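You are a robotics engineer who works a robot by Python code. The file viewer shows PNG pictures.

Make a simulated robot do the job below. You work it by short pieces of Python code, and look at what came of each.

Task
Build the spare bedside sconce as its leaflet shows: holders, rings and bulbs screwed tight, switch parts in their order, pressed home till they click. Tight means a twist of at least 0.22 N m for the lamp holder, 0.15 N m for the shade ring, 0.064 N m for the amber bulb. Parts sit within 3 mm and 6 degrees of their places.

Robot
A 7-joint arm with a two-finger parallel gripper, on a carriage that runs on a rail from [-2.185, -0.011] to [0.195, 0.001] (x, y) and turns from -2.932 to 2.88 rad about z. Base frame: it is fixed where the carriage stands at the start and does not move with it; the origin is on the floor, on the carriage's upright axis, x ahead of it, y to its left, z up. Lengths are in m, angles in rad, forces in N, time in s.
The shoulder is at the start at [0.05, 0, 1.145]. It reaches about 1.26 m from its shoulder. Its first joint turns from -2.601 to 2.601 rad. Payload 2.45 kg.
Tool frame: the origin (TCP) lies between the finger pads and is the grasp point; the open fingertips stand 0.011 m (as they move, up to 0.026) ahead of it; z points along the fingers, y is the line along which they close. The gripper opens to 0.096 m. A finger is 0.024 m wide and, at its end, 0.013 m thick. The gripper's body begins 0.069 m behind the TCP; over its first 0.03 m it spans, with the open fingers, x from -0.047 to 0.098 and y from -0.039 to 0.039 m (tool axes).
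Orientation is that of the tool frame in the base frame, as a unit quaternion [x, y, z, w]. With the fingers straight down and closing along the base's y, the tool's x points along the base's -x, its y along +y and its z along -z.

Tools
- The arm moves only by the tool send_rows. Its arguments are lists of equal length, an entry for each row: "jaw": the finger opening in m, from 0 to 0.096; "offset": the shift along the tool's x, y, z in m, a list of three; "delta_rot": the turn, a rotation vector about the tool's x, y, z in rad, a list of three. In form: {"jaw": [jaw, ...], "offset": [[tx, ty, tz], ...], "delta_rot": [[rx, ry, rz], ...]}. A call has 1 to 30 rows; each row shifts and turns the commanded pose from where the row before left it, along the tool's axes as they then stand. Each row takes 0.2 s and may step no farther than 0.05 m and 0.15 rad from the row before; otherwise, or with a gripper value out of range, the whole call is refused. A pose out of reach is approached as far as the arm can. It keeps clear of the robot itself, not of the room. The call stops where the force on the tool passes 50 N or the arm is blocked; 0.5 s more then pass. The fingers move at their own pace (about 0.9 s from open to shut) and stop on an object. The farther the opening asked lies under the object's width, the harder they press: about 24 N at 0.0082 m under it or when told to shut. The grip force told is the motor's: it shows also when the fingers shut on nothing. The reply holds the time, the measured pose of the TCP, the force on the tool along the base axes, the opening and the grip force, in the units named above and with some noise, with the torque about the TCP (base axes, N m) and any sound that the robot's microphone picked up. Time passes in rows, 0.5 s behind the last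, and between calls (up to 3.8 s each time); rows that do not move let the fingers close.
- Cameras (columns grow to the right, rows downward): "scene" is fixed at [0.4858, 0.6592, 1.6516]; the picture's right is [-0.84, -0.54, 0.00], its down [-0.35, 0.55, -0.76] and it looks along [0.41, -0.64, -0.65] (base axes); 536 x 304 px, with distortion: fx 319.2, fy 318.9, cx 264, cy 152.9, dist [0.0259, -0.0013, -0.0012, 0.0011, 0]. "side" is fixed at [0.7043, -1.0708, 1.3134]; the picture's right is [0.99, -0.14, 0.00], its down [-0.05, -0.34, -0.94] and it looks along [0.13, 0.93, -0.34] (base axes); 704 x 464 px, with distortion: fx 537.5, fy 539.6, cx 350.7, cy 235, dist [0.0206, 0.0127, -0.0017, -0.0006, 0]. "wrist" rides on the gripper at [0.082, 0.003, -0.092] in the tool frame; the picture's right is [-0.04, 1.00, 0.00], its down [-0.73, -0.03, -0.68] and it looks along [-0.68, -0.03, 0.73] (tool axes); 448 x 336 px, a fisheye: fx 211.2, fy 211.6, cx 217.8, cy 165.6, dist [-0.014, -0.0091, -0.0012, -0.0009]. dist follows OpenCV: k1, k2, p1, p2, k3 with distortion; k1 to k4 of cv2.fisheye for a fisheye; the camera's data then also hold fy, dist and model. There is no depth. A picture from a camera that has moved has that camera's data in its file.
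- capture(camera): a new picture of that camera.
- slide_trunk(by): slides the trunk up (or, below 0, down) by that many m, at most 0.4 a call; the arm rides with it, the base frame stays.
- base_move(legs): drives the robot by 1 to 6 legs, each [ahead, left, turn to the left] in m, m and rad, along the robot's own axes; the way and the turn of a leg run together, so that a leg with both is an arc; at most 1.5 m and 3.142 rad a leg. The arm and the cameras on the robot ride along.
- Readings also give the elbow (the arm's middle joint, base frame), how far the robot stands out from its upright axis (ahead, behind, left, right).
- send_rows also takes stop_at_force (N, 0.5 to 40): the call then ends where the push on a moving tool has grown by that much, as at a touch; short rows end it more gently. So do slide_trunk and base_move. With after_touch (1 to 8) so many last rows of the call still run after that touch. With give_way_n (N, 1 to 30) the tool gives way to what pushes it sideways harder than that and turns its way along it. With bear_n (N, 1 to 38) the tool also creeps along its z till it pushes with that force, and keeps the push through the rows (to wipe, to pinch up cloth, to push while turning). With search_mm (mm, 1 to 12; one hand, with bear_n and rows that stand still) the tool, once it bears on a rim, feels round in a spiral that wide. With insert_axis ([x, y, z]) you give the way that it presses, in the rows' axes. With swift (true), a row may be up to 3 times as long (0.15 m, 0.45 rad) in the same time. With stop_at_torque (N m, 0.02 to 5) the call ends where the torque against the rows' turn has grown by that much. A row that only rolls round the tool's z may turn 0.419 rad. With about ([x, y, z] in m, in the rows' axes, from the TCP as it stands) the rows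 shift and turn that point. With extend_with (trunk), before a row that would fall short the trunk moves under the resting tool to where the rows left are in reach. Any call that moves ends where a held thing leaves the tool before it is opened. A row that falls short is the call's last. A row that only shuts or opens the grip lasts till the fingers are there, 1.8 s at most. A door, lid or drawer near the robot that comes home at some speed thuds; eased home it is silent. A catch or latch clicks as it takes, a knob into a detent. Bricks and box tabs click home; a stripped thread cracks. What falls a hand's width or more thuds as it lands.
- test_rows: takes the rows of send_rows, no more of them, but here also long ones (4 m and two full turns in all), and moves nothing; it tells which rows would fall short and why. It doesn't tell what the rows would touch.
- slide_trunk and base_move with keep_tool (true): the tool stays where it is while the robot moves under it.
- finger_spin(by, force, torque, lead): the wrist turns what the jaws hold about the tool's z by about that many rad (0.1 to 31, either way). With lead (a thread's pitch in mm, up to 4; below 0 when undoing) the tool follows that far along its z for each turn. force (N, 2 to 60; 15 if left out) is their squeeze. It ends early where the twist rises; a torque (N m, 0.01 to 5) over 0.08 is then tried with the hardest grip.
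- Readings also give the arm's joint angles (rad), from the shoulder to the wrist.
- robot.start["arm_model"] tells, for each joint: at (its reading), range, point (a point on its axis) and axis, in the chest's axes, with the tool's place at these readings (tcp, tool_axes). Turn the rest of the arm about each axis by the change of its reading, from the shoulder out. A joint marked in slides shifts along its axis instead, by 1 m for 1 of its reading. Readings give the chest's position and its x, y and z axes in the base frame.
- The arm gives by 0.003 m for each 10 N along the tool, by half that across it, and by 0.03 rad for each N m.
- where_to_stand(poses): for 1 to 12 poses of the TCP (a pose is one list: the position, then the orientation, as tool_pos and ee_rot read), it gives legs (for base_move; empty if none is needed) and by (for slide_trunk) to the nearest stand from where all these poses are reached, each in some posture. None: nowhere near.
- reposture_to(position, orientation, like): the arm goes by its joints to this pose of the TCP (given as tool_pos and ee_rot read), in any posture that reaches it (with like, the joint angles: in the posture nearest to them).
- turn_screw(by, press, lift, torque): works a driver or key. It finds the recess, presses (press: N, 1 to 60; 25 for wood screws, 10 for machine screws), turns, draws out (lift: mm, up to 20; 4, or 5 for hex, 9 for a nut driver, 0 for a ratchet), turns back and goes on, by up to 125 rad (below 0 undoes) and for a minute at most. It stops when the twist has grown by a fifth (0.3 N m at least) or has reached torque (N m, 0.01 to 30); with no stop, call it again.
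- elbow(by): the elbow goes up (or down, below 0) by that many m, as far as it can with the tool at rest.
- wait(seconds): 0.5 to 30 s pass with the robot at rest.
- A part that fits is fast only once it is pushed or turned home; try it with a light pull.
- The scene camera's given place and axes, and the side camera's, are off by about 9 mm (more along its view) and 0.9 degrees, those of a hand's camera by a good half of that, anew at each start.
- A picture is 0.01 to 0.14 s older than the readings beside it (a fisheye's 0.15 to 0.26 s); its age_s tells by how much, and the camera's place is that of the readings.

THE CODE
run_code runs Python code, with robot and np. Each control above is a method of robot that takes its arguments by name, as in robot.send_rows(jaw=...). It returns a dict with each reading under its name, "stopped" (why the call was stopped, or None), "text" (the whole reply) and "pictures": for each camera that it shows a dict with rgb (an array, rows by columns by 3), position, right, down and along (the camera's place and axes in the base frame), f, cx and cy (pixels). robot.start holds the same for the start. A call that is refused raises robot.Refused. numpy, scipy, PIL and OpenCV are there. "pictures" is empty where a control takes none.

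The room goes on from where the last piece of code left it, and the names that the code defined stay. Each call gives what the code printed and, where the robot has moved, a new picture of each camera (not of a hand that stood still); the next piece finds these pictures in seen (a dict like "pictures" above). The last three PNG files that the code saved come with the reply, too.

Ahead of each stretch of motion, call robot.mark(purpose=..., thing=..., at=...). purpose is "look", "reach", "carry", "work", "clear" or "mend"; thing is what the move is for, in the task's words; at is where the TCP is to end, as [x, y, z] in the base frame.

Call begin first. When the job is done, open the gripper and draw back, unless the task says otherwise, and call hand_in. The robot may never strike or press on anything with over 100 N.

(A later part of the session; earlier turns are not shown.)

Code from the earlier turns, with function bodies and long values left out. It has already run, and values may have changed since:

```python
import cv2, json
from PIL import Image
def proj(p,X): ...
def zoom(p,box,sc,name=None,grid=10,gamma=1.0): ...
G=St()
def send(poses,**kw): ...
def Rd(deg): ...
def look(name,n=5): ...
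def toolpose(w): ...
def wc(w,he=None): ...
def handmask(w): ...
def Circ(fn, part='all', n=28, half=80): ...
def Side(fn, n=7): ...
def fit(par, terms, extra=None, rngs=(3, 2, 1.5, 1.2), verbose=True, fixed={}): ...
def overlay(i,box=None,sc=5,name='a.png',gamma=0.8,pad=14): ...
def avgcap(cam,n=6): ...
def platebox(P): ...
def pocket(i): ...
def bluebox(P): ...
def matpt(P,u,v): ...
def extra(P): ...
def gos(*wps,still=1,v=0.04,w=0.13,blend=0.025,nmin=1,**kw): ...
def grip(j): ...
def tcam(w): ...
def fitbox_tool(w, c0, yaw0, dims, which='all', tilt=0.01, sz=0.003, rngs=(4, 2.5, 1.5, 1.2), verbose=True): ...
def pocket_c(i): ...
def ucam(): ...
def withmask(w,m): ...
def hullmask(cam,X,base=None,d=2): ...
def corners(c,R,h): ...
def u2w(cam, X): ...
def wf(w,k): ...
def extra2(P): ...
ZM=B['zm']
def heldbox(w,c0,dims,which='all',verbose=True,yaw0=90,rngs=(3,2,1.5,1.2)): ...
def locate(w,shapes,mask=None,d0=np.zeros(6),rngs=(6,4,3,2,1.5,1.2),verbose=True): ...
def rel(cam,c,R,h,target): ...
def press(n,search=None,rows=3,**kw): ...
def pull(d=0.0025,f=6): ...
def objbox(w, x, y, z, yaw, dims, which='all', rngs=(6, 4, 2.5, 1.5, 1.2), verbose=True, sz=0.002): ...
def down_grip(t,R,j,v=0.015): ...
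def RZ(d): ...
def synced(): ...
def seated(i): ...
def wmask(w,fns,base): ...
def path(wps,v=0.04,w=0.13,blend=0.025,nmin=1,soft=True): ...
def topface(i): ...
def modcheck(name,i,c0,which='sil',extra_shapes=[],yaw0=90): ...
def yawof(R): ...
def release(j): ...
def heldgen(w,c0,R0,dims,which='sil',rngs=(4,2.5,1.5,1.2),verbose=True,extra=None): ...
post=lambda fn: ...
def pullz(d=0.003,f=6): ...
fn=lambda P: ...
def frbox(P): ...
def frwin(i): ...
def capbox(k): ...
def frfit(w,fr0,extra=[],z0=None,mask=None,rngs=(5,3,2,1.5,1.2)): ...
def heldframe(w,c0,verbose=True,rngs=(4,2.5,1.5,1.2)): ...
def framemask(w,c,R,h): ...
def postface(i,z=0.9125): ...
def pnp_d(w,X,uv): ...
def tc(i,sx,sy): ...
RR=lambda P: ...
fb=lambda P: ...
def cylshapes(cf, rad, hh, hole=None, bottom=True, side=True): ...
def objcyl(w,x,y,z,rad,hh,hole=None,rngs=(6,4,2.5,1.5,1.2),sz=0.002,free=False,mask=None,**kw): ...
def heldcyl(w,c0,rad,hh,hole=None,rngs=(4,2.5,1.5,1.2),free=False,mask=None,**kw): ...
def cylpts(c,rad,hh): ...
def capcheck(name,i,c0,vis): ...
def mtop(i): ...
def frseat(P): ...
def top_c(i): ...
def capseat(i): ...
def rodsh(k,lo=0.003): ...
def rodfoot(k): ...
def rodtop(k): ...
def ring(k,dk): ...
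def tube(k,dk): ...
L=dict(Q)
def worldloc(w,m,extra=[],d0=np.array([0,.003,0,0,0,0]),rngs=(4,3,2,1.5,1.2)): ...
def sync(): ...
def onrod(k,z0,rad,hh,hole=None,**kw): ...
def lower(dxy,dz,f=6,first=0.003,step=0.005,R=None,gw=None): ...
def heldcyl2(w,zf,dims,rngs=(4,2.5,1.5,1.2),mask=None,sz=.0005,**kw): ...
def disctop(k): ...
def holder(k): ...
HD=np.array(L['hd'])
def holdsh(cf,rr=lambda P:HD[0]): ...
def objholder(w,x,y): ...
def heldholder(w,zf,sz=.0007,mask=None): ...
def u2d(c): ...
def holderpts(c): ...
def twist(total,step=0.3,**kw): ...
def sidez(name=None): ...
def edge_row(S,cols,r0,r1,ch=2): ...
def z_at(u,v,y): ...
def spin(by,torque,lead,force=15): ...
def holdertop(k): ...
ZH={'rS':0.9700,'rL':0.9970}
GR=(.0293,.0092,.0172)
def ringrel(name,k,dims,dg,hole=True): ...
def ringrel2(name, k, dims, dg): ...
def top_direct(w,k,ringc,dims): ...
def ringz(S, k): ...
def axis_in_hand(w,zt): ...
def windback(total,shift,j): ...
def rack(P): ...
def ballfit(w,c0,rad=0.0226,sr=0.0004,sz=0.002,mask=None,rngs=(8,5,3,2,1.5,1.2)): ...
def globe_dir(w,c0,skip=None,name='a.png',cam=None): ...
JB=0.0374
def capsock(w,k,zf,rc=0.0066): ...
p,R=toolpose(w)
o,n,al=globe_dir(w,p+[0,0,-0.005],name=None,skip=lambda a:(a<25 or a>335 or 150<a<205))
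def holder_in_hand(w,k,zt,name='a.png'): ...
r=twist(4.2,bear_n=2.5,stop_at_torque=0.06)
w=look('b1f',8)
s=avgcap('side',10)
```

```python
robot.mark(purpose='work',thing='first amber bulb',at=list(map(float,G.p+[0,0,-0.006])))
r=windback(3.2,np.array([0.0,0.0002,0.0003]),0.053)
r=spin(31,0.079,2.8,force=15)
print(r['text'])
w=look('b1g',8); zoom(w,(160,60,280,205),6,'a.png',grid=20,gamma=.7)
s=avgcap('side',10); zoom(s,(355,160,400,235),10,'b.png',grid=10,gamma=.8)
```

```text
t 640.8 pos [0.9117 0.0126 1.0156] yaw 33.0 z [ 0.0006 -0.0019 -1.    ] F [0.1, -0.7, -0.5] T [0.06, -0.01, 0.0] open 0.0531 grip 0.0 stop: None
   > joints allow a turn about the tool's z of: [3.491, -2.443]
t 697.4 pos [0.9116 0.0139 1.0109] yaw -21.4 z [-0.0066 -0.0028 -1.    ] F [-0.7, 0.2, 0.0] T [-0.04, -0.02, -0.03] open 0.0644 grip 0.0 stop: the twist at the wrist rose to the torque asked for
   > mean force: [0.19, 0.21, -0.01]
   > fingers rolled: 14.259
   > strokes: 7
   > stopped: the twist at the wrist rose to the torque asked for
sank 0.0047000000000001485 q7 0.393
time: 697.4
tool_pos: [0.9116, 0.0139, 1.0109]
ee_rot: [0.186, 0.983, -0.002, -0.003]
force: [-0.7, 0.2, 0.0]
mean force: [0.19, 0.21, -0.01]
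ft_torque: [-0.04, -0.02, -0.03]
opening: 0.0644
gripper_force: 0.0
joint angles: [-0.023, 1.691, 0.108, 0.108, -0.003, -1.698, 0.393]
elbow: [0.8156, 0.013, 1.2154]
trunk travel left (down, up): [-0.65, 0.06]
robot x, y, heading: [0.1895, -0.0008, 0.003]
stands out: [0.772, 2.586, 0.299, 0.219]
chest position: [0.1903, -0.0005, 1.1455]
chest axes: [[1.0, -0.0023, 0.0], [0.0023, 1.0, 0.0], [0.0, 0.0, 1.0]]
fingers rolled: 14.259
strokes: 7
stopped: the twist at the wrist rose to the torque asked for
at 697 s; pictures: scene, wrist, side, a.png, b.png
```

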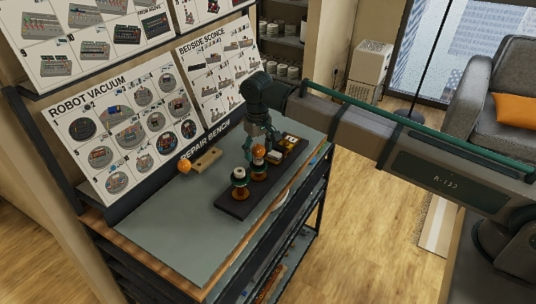

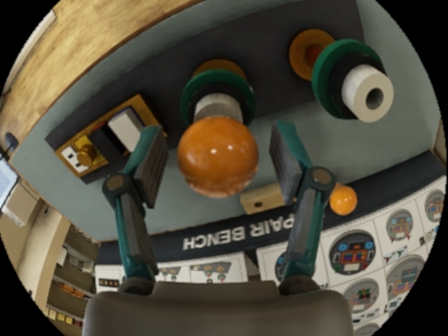

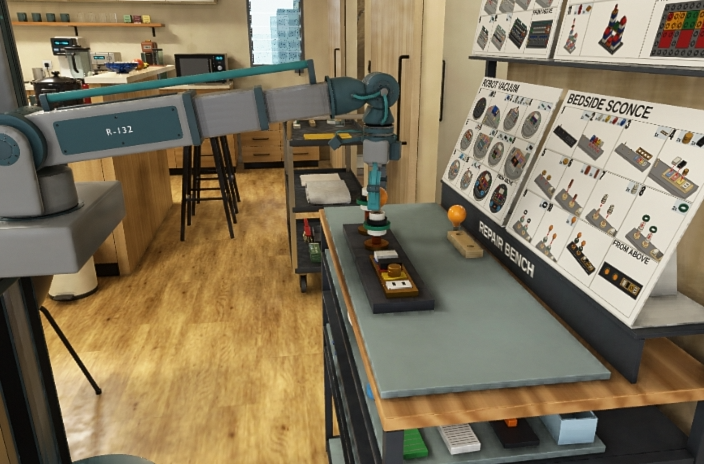

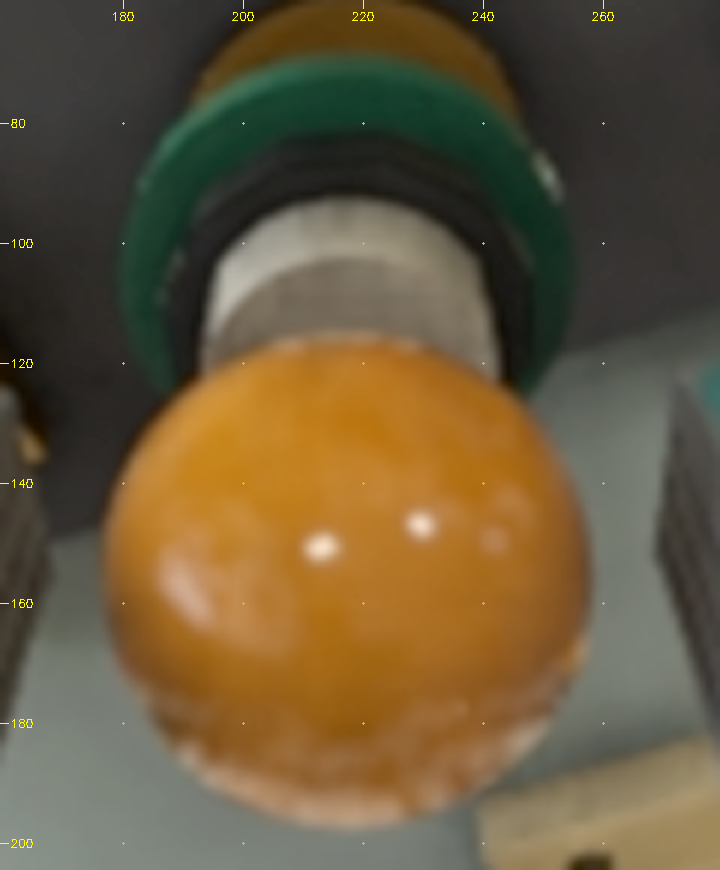

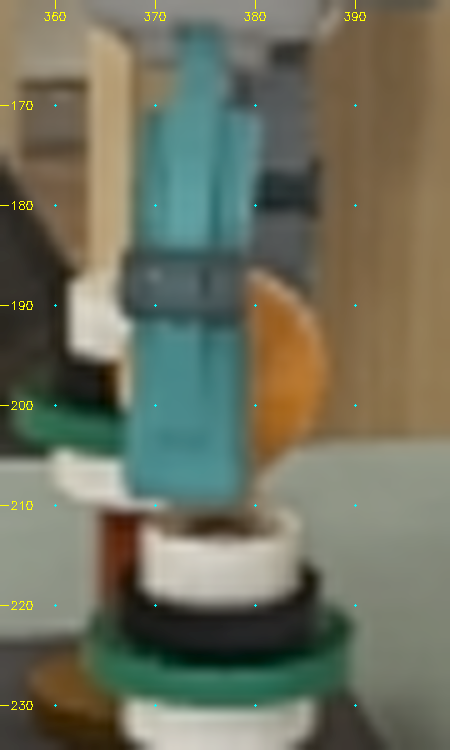

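```python
c=robot.capture(camera='scene'); print([k_ for k_ in c.keys()]); print(c['text'][:600])
c=robot.capture(camera='scene'); print(c.get('ft_torque'),c.get('time'))
```

```text
['stopped', 'text', 'taken', 'pictures']
taken
None None
at 697 s; pictures: none, as the robot has not moved
```

```python
Tz=np.array([r_['ft_torque'][2] for (_,_,r_) in G.log if r_['gripper_force']<1 and not r_['stopped']]); print(len(Tz),Tz.mean(),Tz.std(),Tz[-12:].mean())
robot.mark(purpose='work',thing='first amber bulb (prove it tight)',at=list(map(float,G.p)))
r=send([(G.p,G.R,JB)]); q0=r['joint angles'][6]
r=twist(0.6,step=0.025,stop_at_torque=0.075)
print('turned',r['joint angles'][6]-q0)
T=[r['ft_torque'][2]]
for i in range(5):
    r=robot.wait(seconds=0.5); T.append(r['ft_torque'][2])
G.last=r
print(T,np.mean(T)); print(r['text'])
```

```text
48 0.0004166666666666665 0.023090251670829016 -0.003333333333333334
t 698.6 pos [0.9116 0.014  1.0111] yaw -21.4 z [-0.0066 -0.0028 -1.    ] F [0.1, 0.7, 0.0] T [-0.03, 0.0, -0.05] open 0.044 grip 13.7 stop: None
   > mean force: [-0.06, 0.13, 0.14]
   > joints allow a turn about the tool's z of: [2.618, -3.316]
t 699.5 pos [0.9116 0.014  1.0111] yaw -22.3 z [-0.007  -0.0047 -1.    ] F [-1.1, 0.2, -0.2] T [0.03, 0.0, -0.16] open 0.044 grip 14.1 stop: stopped in row 3: the torque grew by the amount asked; the commanded pose is now the measured one
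   > joints allow a turn about the tool's z of: [2.618, -3.316]
   > stopped in row 3: the torque grew by the amount asked; the commanded pose is now the measured one
sank 0.0 q7 0.408
turned 0.014999999999999958
[-0.16, -0.1, -0.09, -0.1, -0.04, -0.07] -0.09333333333333332
time: 702.0
tool_pos: [0.9116, 0.014, 1.0111]
ee_rot: [0.191, 0.982, -0.002, -0.003]
force: [0.2, -0.7, 0.5]
mean force: [-0.1, 0.63, 0.25]
ft_torque: [-0.02, -0.01, -0.07]
opening: 0.044
gripper_force: 14.5
joint angles: [-0.023, 1.693, 0.108, 0.108, -0.003, -1.698, 0.407]
elbow: [0.8156, 0.013, 1.2154]
trunk travel left (down, up): [-0.65, 0.06]
robot x, y, heading: [0.1895, -0.0008, 0.003]
stands out: [0.772, 2.586, 0.299, 0.218]
chest position: [0.1903, -0.0005, 1.1455]
chest axes: [[1.0, -0.0023, 0.0], [0.0023, 1.0, 0.0], [0.0, 0.0, 1.0]]
at 702 s; pictures: scene, wrist, side
```

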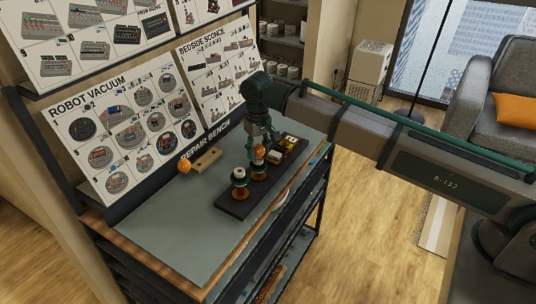

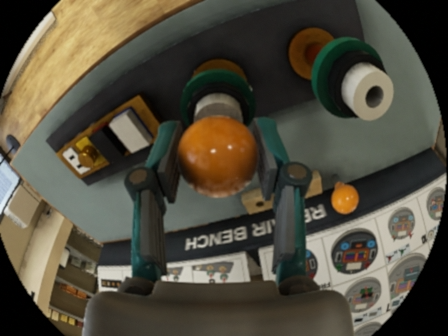

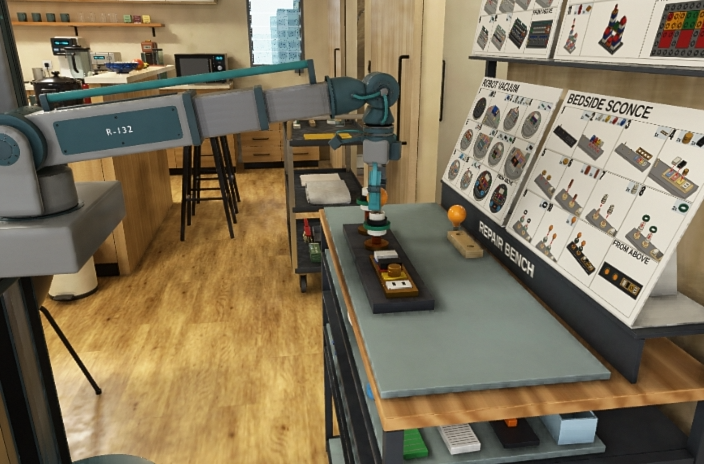

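```python
sync()
robot.mark(purpose='clear',thing='first amber bulb',at=list(map(float,G.p+[0,0,0.06])))
r=release(0.062)
b=np.array(L['b2'])+[-0.001,-0.004,0]
robot.mark(purpose='reach',thing='second amber bulb',at=list(map(float,b+[0,0,0.005])))
r=gos((G.p+[0,0,0.068],G.R,0.062),([1.06,0.09,1.055],Rd(-5),0.062),(b+[-0.003,0,0.085],Rd(0),0.062),(b+[0,0,0.034],Rd(0),0.062),still=2)
w=look('b2a'); p,R=toolpose(w)
d=ballfit(w,b,sr=1e-5)
o,n,al=globe_dir(w,p+d)
for rad in (0.0222,0.0225,0.0228): print(rad,(o+n*rad/np.sin(al)-p)*1e3,o+n*rad/np.sin(al))
s=avgcap('side',8); zoom(s,(330,110,510,265),5,'b.png',grid=0,gamma=.8)
```

```text
t 702.8 pos [0.9116 0.0139 1.0111] yaw -21.9 z [-0.0066 -0.0028 -1.    ] F [-0.2, 0.5, 0.0] T [0.01, 0.0, 0.01] open 0.0615 grip 0.2 stop: None
   > mean force: [0.06, -0.01, 0.13]
   > joints allow a turn about the tool's z of: [2.618, -3.316]
t 706.1 pos [1.131  0.1301 0.9526] yaw 0.2 z [ 0.004  0.    -1.   ] F [-0.2, -0.3, 0.1] T [0.0, 0.01, 0.02] open 0.0615 grip 0.0 stop: None
   > mean force: [-0.51, -0.18, 0.03]
   > joints allow a turn about the tool's z of: [2.793, -3.142]
globe - tcp [  1.15  -1.4  -33.54] r 22.6 c [1.1328 0.1262 0.9192]
half angle px 34.065143698433204 med 0.14776233737260344
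0.0222 [  0.8113  -1.3962 -32.7308] [1.1324 0.1262 0.9201]
0.0225 [  1.839   -1.4547 -34.2897] [1.1335 0.1262 0.9185]
0.0228 [  2.8667  -1.5132 -35.8485] [1.1345 0.1261 0.9169]
at 706 s; pictures: scene, wrist, side, a.png, b.png
```

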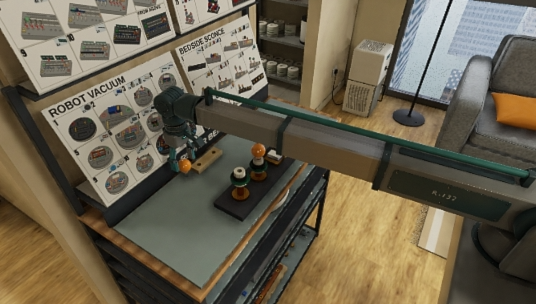

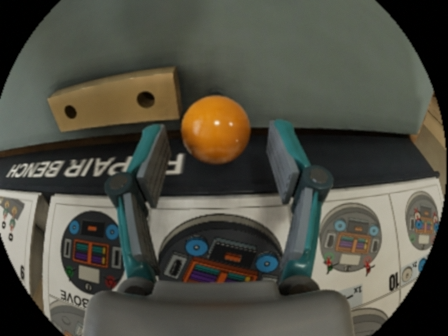

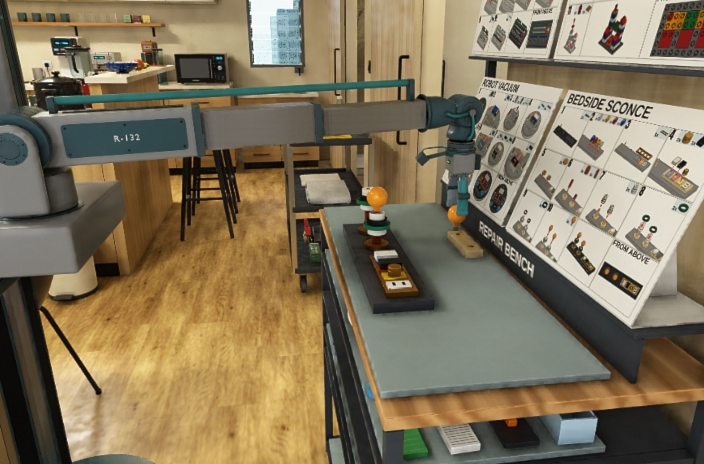

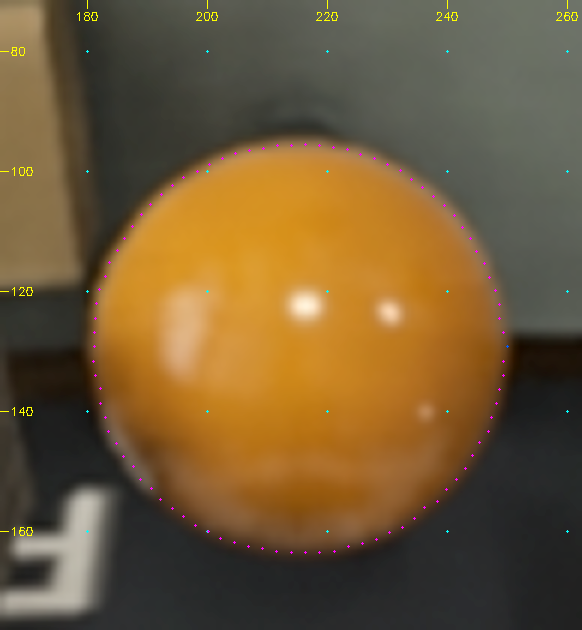

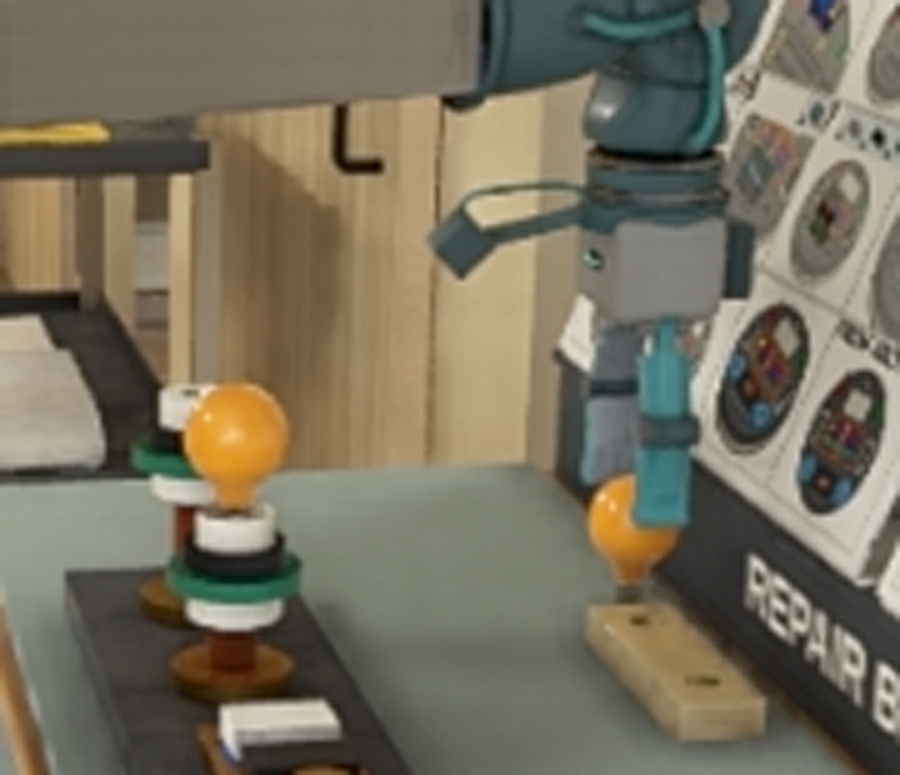

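```python
d=np.array([0.0012,-0.0014,-0.0334])
t=G.p+d+[0,0,0.0062]
r=gos((t,G.R,0.057),v=0.015,still=2,stop_at_force=None) if False else gos((t,G.R,0.057),v=0.015,still=2)
w=look('b2b'); p,R=toolpose(w)
o,n,al=globe_dir(w,p+[0,0,-0.006])
for rad in (0.0222,0.0225): print(rad,(o+n*rad/np.sin(al)-p)*1e3,o+n*rad/np.sin(al))
d=ballfit(w,p+[0,0,-0.006],sr=1e-5,rngs=(3,2,1.5,1.2))
```

```text
t 707.7 pos [1.1327 0.1266 0.9262] yaw 0.2 z [ 0.004  0.    -1.   ] F [0.3, -0.2, -0.3] T [0.01, -0.01, 0.02] open 0.057 grip 0.1 stop: None
   > mean force: [0.0, 0.29, -0.2]
   > joints allow a turn about the tool's z of: [2.793, -3.142]
half angle px 40.94511822865014 med 0.12514831618296302
0.0222 [-0.7846  0.3023 -5.2828] [1.1328 0.1263 0.9207]
0.0225 [ 0.2215  0.2671 -6.4708] [1.1338 0.1262 0.9195]
globe - tcp [-0.35  0.34 -5.96] r 22.6 c [1.1333 0.1263 0.92  ]
at 708 s; pictures: scene, wrist, side, a.png
```

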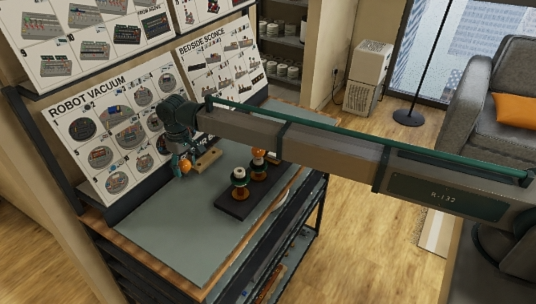

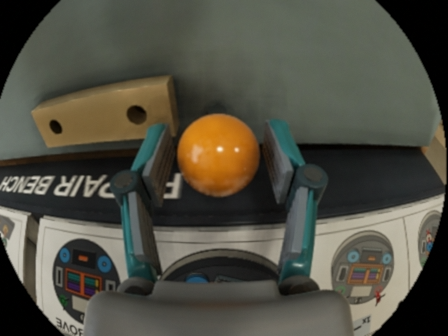

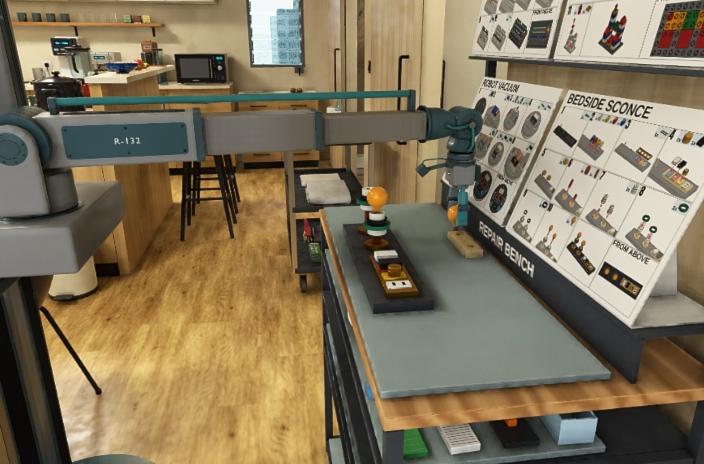

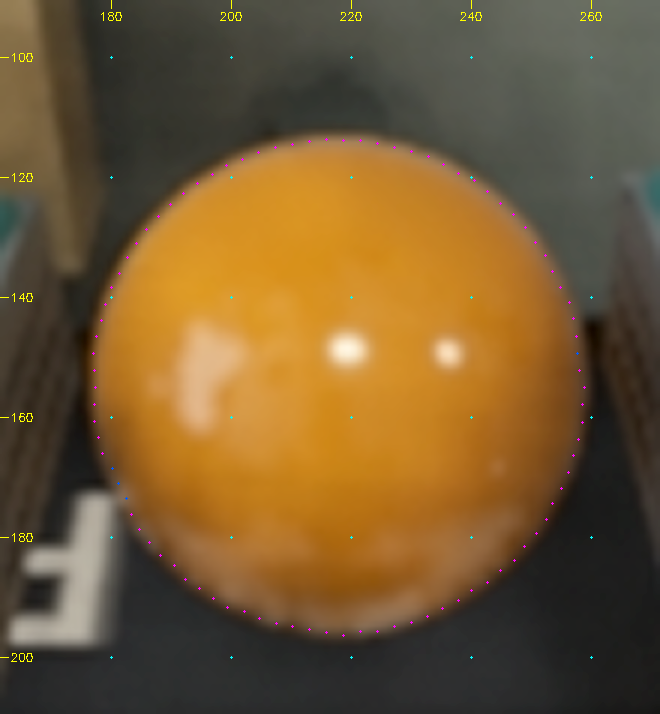

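```python
r=send([(G.p,G.R,JB)]); print(r['opening'],r['gripper_force'])
if 0.041<r['opening']<0.046:
    k='rL'; zf=ZM-r['tool_pos'][2]
    t=np.array([0.9124,0.1126,ZH[k]-zf+0.006])
    robot.mark(purpose='carry',thing='second amber bulb',at=list(map(float,t)))
    r=gos((G.p+[-0.003,0,0.06],G.R,JB),([1.07,0.122,1.05],Rd(15),JB),(t+[0.01,0,0.024],Rd(88),JB),(t+[0,0,0.012],Rd(90),JB),(t,Rd(90),JB),still=2,w=0.14)
    w=look('b2d',8)
    p,R=toolpose(w); o,n,al=globe_dir(w,p+[0,0,-0.006],name=None,skip=lambda a:(a<25 or a>335 or 150<a<205))
    g=o+n*0.0225/np.sin(al)-p; print(g*1e3,zf)
    h,c=capsock(w,k,zf)
    s=avgcap('side',10); zoom(s,(345,145,400,235),9,'c.png',grid=10,gamma=.8)
```

```text
t 708.9 pos [1.1328 0.1266 0.9265] yaw 0.2 z [ 0.004  0.    -1.   ] F [0.2, 0.5, 1.0] T [0.0, -0.02, -0.02] open 0.0438 grip 13.7 stop: None
   > mean force: [0.16, 0.02, 0.29]
   > joints allow a turn about the tool's z of: [2.793, -3.142]
0.0438 13.7
t 713.0 pos [0.9122 0.1124 1.0578] yaw 90.2 z [ 0.0014 -0.0014 -1.    ] F [-1.0, -1.1, -0.6] T [-0.01, 0.02, 0.0] open 0.0438 grip 14.0 stop: None
   > mean force: [0.57, 0.27, -0.08]
   > joints allow a turn about the tool's z of: [4.363, -1.571]
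half angle px 40.86637631980578 med 0.17886943782550124
[-0.0257  0.3596 -6.6112] -0.056948974453550405
holder top - tcp [ -0.3    1.12 -60.49] cap foot - tcp [ -0.23   0.2  -56.95] r 6.43 foot - socket [ 0.07 -0.93  3.55]
at 713 s; pictures: scene, wrist, side, a.png, b.png, c.png
```

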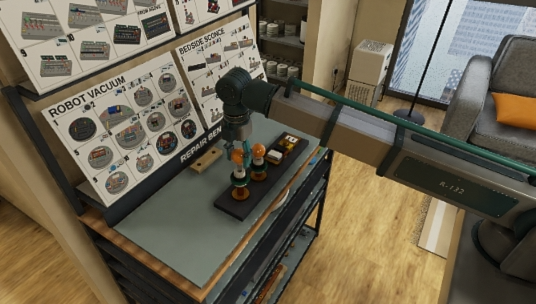

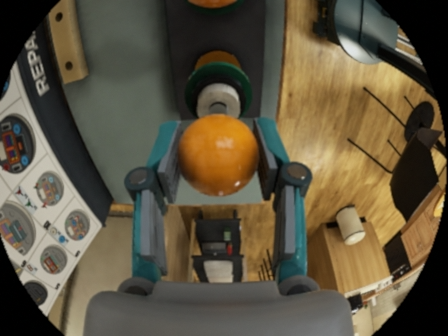

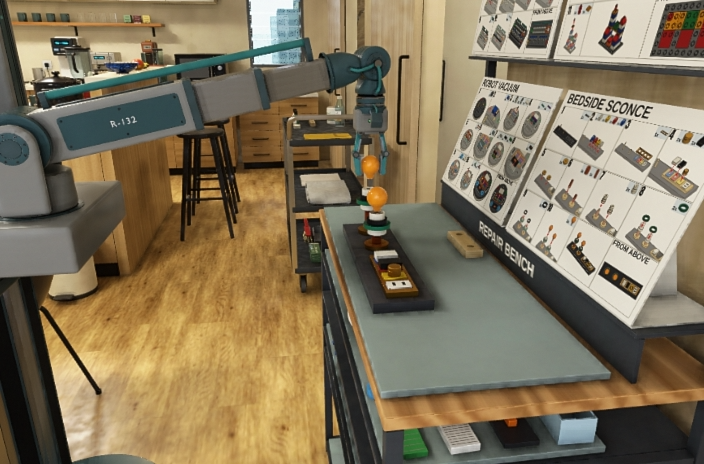

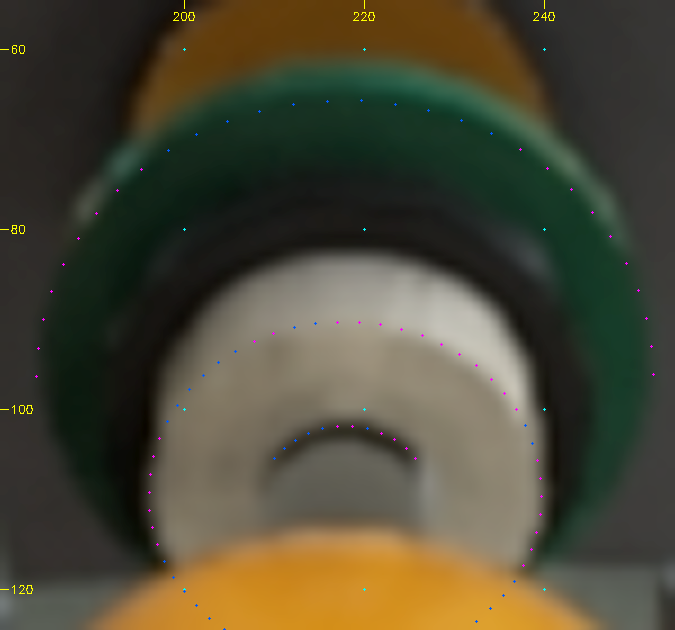

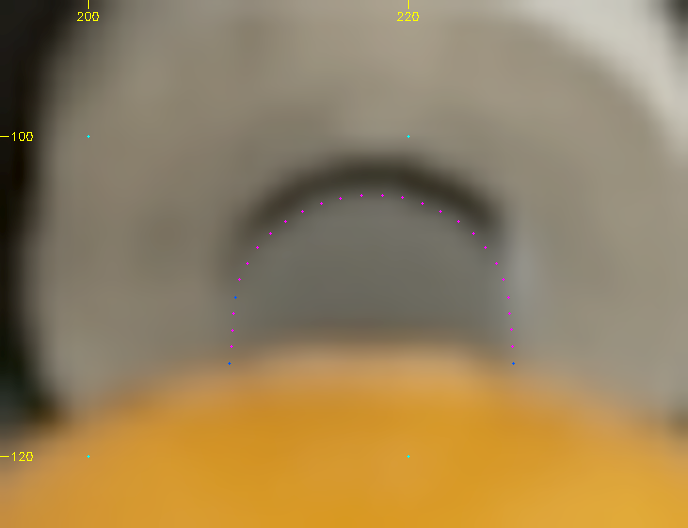

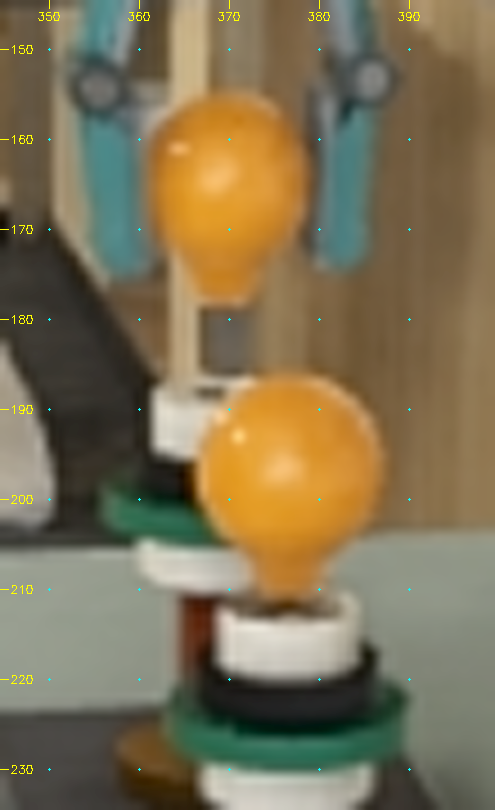

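```python
robot.mark(purpose='carry',thing='second amber bulb',at=list(map(float,G.p+[0,0.0007,-0.013])))
r=lower([0.0,0.0007],0.020,f=2.5,first=0.0008,step=0.002)
w=look('b2e',8)
c0=holder_in_hand(w,'rL',ZH['rL']-r['tool_pos'][2]+0.0005,'a.png')
s=avgcap('side',10); zoom(s,(345,145,400,235),9,'c.png',grid=10,gamma=.8)
p,R=toolpose(w); o,n,al=globe_dir(w,p+[0,0,-0.006],name=None,skip=lambda a:(a<25 or a>335 or 150<a<205))
print((o+n*0.0225/np.sin(al)-p)*1e3)
```

```text
t 714.8 pos [0.9127 0.1122 1.0522] yaw 90.2 z [ 0.0014  0.0014 -1.    ] F [0.2, 0.7, -0.6] T [0.03, -0.01, 0.0] open 0.0438 grip 14.1 stop: stopped in row 7: the force on the tool changed by as much as was asked; the commanded pose now lies on the row's line, as far along as the tool got
   > joints allow a turn about the tool's z of: [4.363, -1.571]
   > stopped in row 7: the force on the tool changed by as much as was asked; the commanded pose now lies on the row's line, as far along as the tool got
sank 0.005600000000000049
holder top in hand [  1.53  -0.74 -54.8 ]
half angle px 40.88165010645975 med 0.1758948013535493
[-0.0316  0.3541 -6.5655]
at 715 s; pictures: scene, wrist, side, a.png, c.png
```

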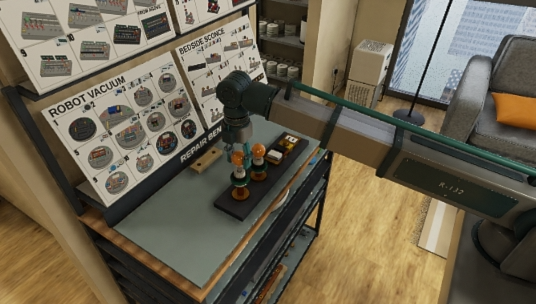

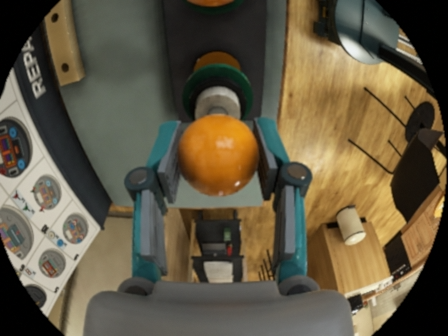

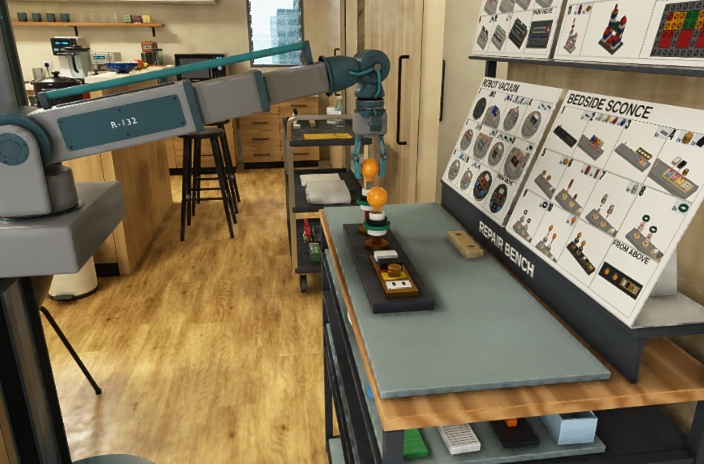

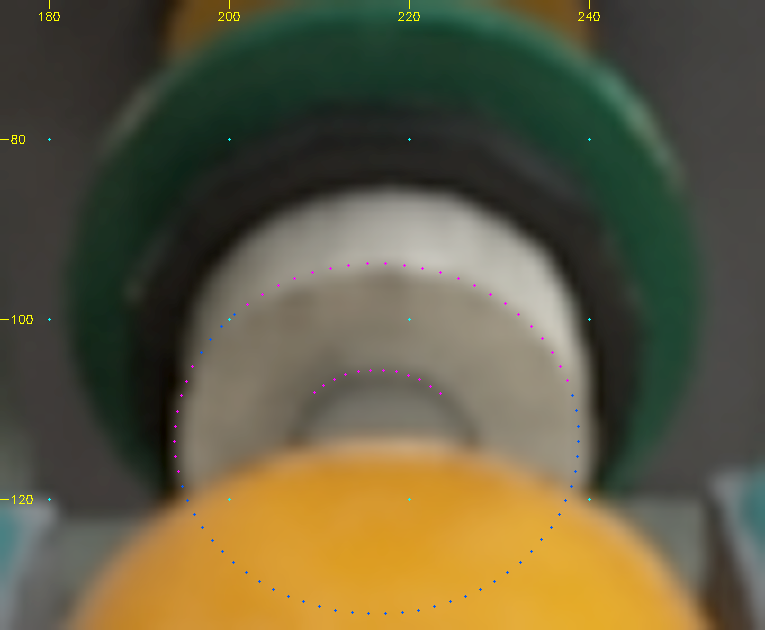

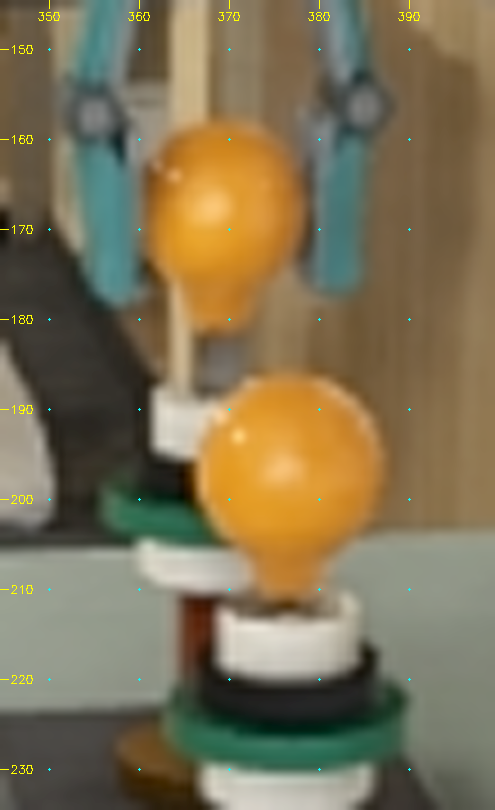

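```python
robot.mark(purpose='carry',thing='second amber bulb',at=list(map(float,G.p+[0,0.0008,-0.0075])))
r=lower([0.0,0.0008],0.013,f=3,first=0.0005,step=0.002)
w=look('b2f',8)
c0=holder_in_hand(w,'rL',ZH['rL']-r['tool_pos'][2]+0.0005,'a.png')
s=avgcap('side',10); zoom(s,(345,145,400,235),9,'c.png',grid=10,gamma=.8)
p,R=toolpose(w); o,n,al=globe_dir(w,p+[0,0,-0.006],name=None,skip=lambda a:(a<25 or a>335 or 150<a<205))
print((o+n*0.0225/np.sin(al)-p)*1e3)
```

```text
t 716.7 pos [0.912  0.1135 1.0441] yaw 90.2 z [ 0.0014 -0.0014 -1.    ] F [-0.9, 0.9, 0.5] T [-0.01, 0.02, -0.01] open 0.0438 grip 13.8 stop: stopped in row 7: the force on the tool changed by as much as was asked; the commanded pose now lies on the row's line, as far along as the tool got
   > joints allow a turn about the tool's z of: [4.363, -1.571]
   > stopped in row 7: the force on the tool changed by as much as was asked; the commanded pose now lies on the row's line, as far along as the tool got
sank 0.008099999999999996
holder top in hand [ -0.43   0.17 -46.3 ]
half angle px 40.84038670736375 med 0.15531501322562064
[-0.0375  0.4117 -6.6707]
at 717 s; pictures: scene, wrist, side, a.png, c.png
```

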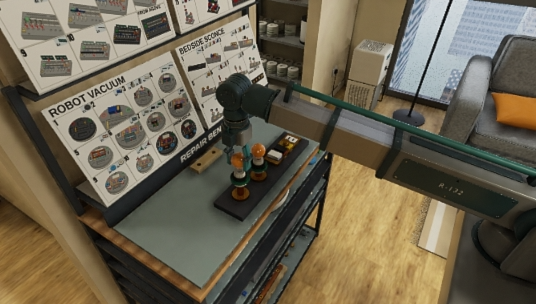

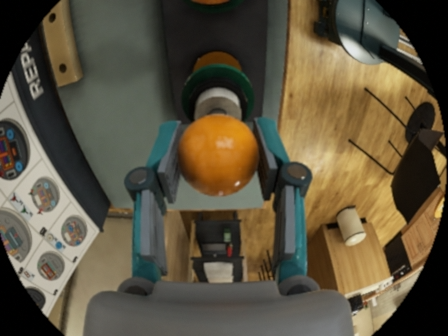

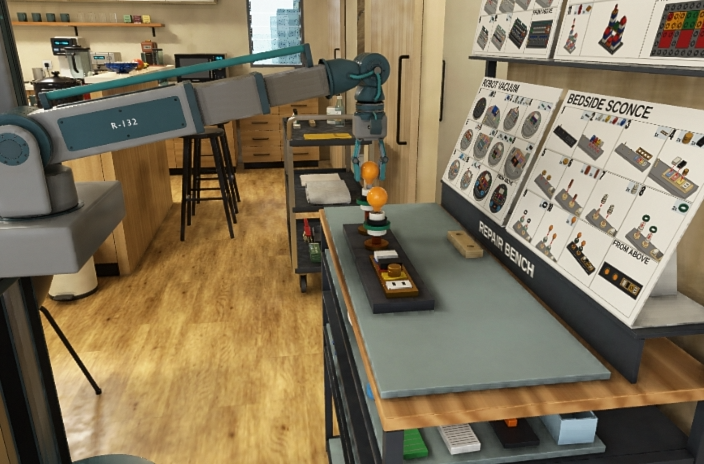

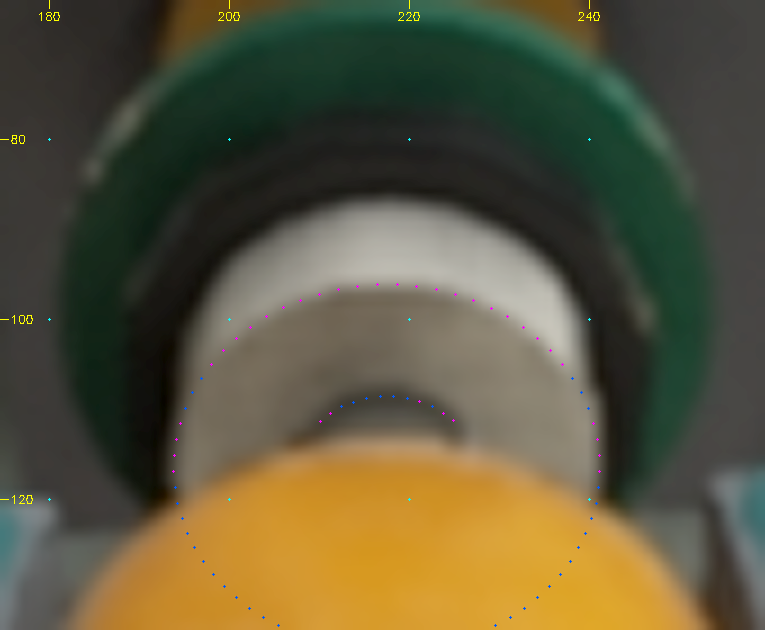

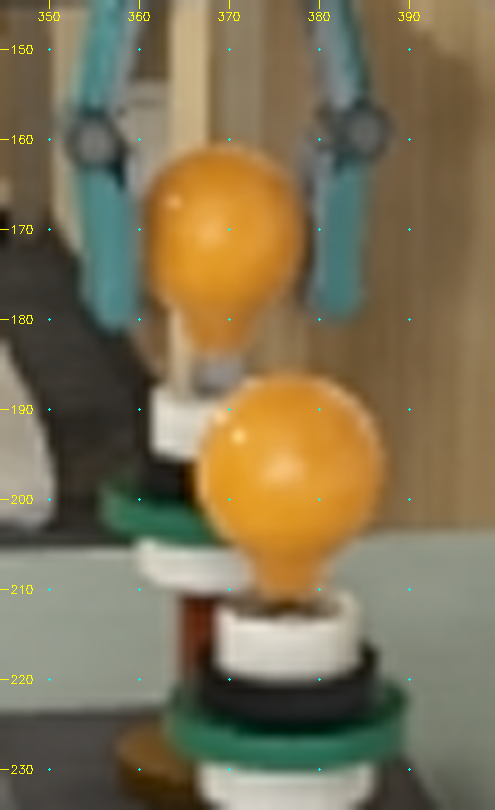

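```python
robot.mark(purpose='work',thing='second amber bulb',at=list(map(float,G.p+[0,0,-0.008])))
r=twist(4.1,bear_n=2.5,stop_at_torque=0.06)
w=look('b2g',8); c1=holder_in_hand(w,'rL',ZH['rL']-r['tool_pos'][2]+0.0008)
s=avgcap('side',10); zoom(s,(345,145,400,235),9,'c.png',grid=10,gamma=.8)
print(u2d(c1))
```

```text
t 720.2 pos [0.9121 0.1127 1.0426] yaw -144.8 z [-0.0031  0.0032 -1.    ] F [-1.8, -0.4, 2.6] T [-0.03, -0.06, 0.01] open 0.0438 grip 13.7 stop: None
   > joints allow a turn about the tool's z of: [0.175, -5.585]
sank 0.0015000000000000568 q7 2.695
holder top in hand [ -1.17   0.14 -44.8 ]
[ 0.001   0.0006 -0.    ]
at 720 s; pictures: scene, wrist, side, a.png, c.png
```

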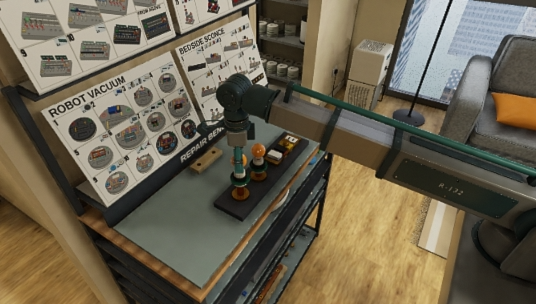

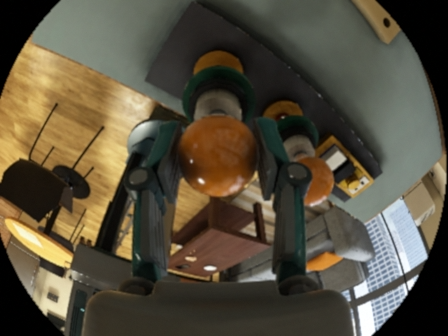

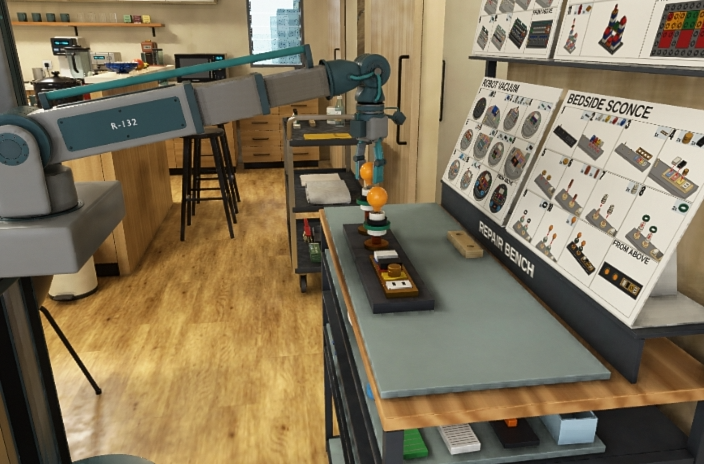

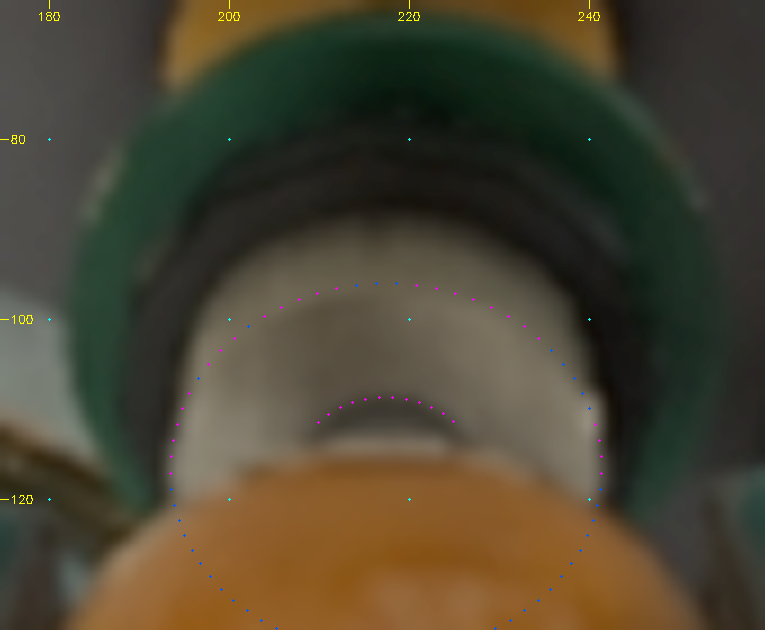

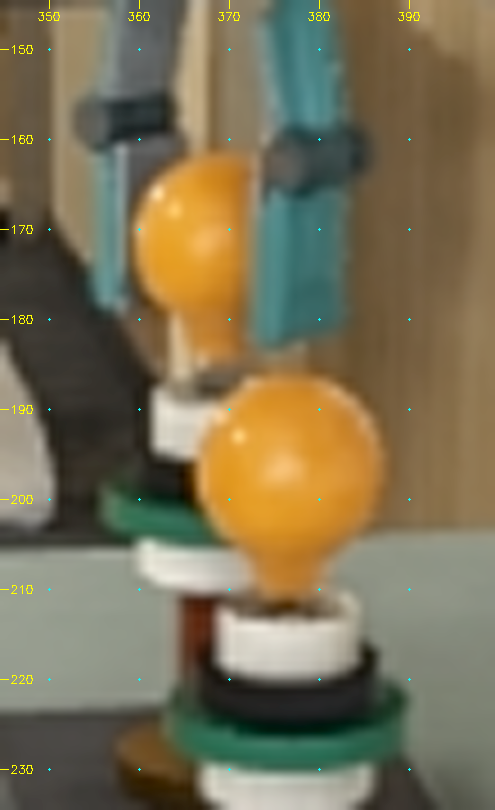

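```python
robot.mark(purpose='work',thing='second amber bulb',at=list(map(float,G.p+[0,0,-0.006])))
r=windback(3.2,np.array([0.0,0.0004,0.0003]),0.053)
r=spin(31,0.079,2.8,force=15)
print(r['text'])
w=look('b2h',8); zoom(w,(160,60,280,205),6,'a.png',grid=20,gamma=.7)
s=avgcap('side',10); zoom(s,(345,145,400,235),9,'c.png',grid=10,gamma=.8)
```

```text
t 723.3 pos [0.9121 0.1139 1.042 ] yaw 38.8 z [-0.0007  0.0019 -1.    ] F [0.7, -0.5, 0.6] T [0.02, 0.02, 0.0] open 0.052 grip 0.0 stop: None
   > joints allow a turn about the tool's z of: [3.491, -2.443]
t 778.8 pos [0.9122 0.1144 1.0357] yaw -22.0 z [ 0.0075 -0.0035 -1.    ] F [0.1, -0.3, 0.9] T [0.01, -0.01, 0.02] open 0.0647 grip 0.0 stop: the twist at the wrist rose to the torque asked for
   > mean force: [0.13, -0.02, -0.12]
   > fingers rolled: 14.277
   > strokes: 7
   > stopped: the twist at the wrist rose to the torque asked for
sank 0.006299999999999972 q7 0.552
time: 778.8
tool_pos: [0.9122, 0.1144, 1.0357]
ee_rot: [0.191, 0.982, -0.001, 0.004]
force: [0.1, -0.3, 0.9]
mean force: [0.13, -0.02, -0.12]
ft_torque: [0.01, -0.01, 0.02]
opening: 0.0647
gripper_force: 0.0
joint angles: [-0.171, 1.73, 0.115, 0.115, -0.005, -1.724, 0.552]
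elbow: [0.8136, 0.0975, 1.2381]
trunk travel left (down, up): [-0.65, 0.06]
robot x, y, heading: [0.1895, -0.0008, 0.003]
stands out: [0.771, 2.586, 0.299, 0.218]
chest position: [0.1903, -0.0005, 1.1455]
chest axes: [[1.0, -0.0023, 0.0], [0.0023, 1.0, 0.0], [0.0, 0.0, 1.0]]
fingers rolled: 14.277
strokes: 7
stopped: the twist at the wrist rose to the torque asked for
at 779 s; pictures: scene, wrist, side, a.png, c.png
```

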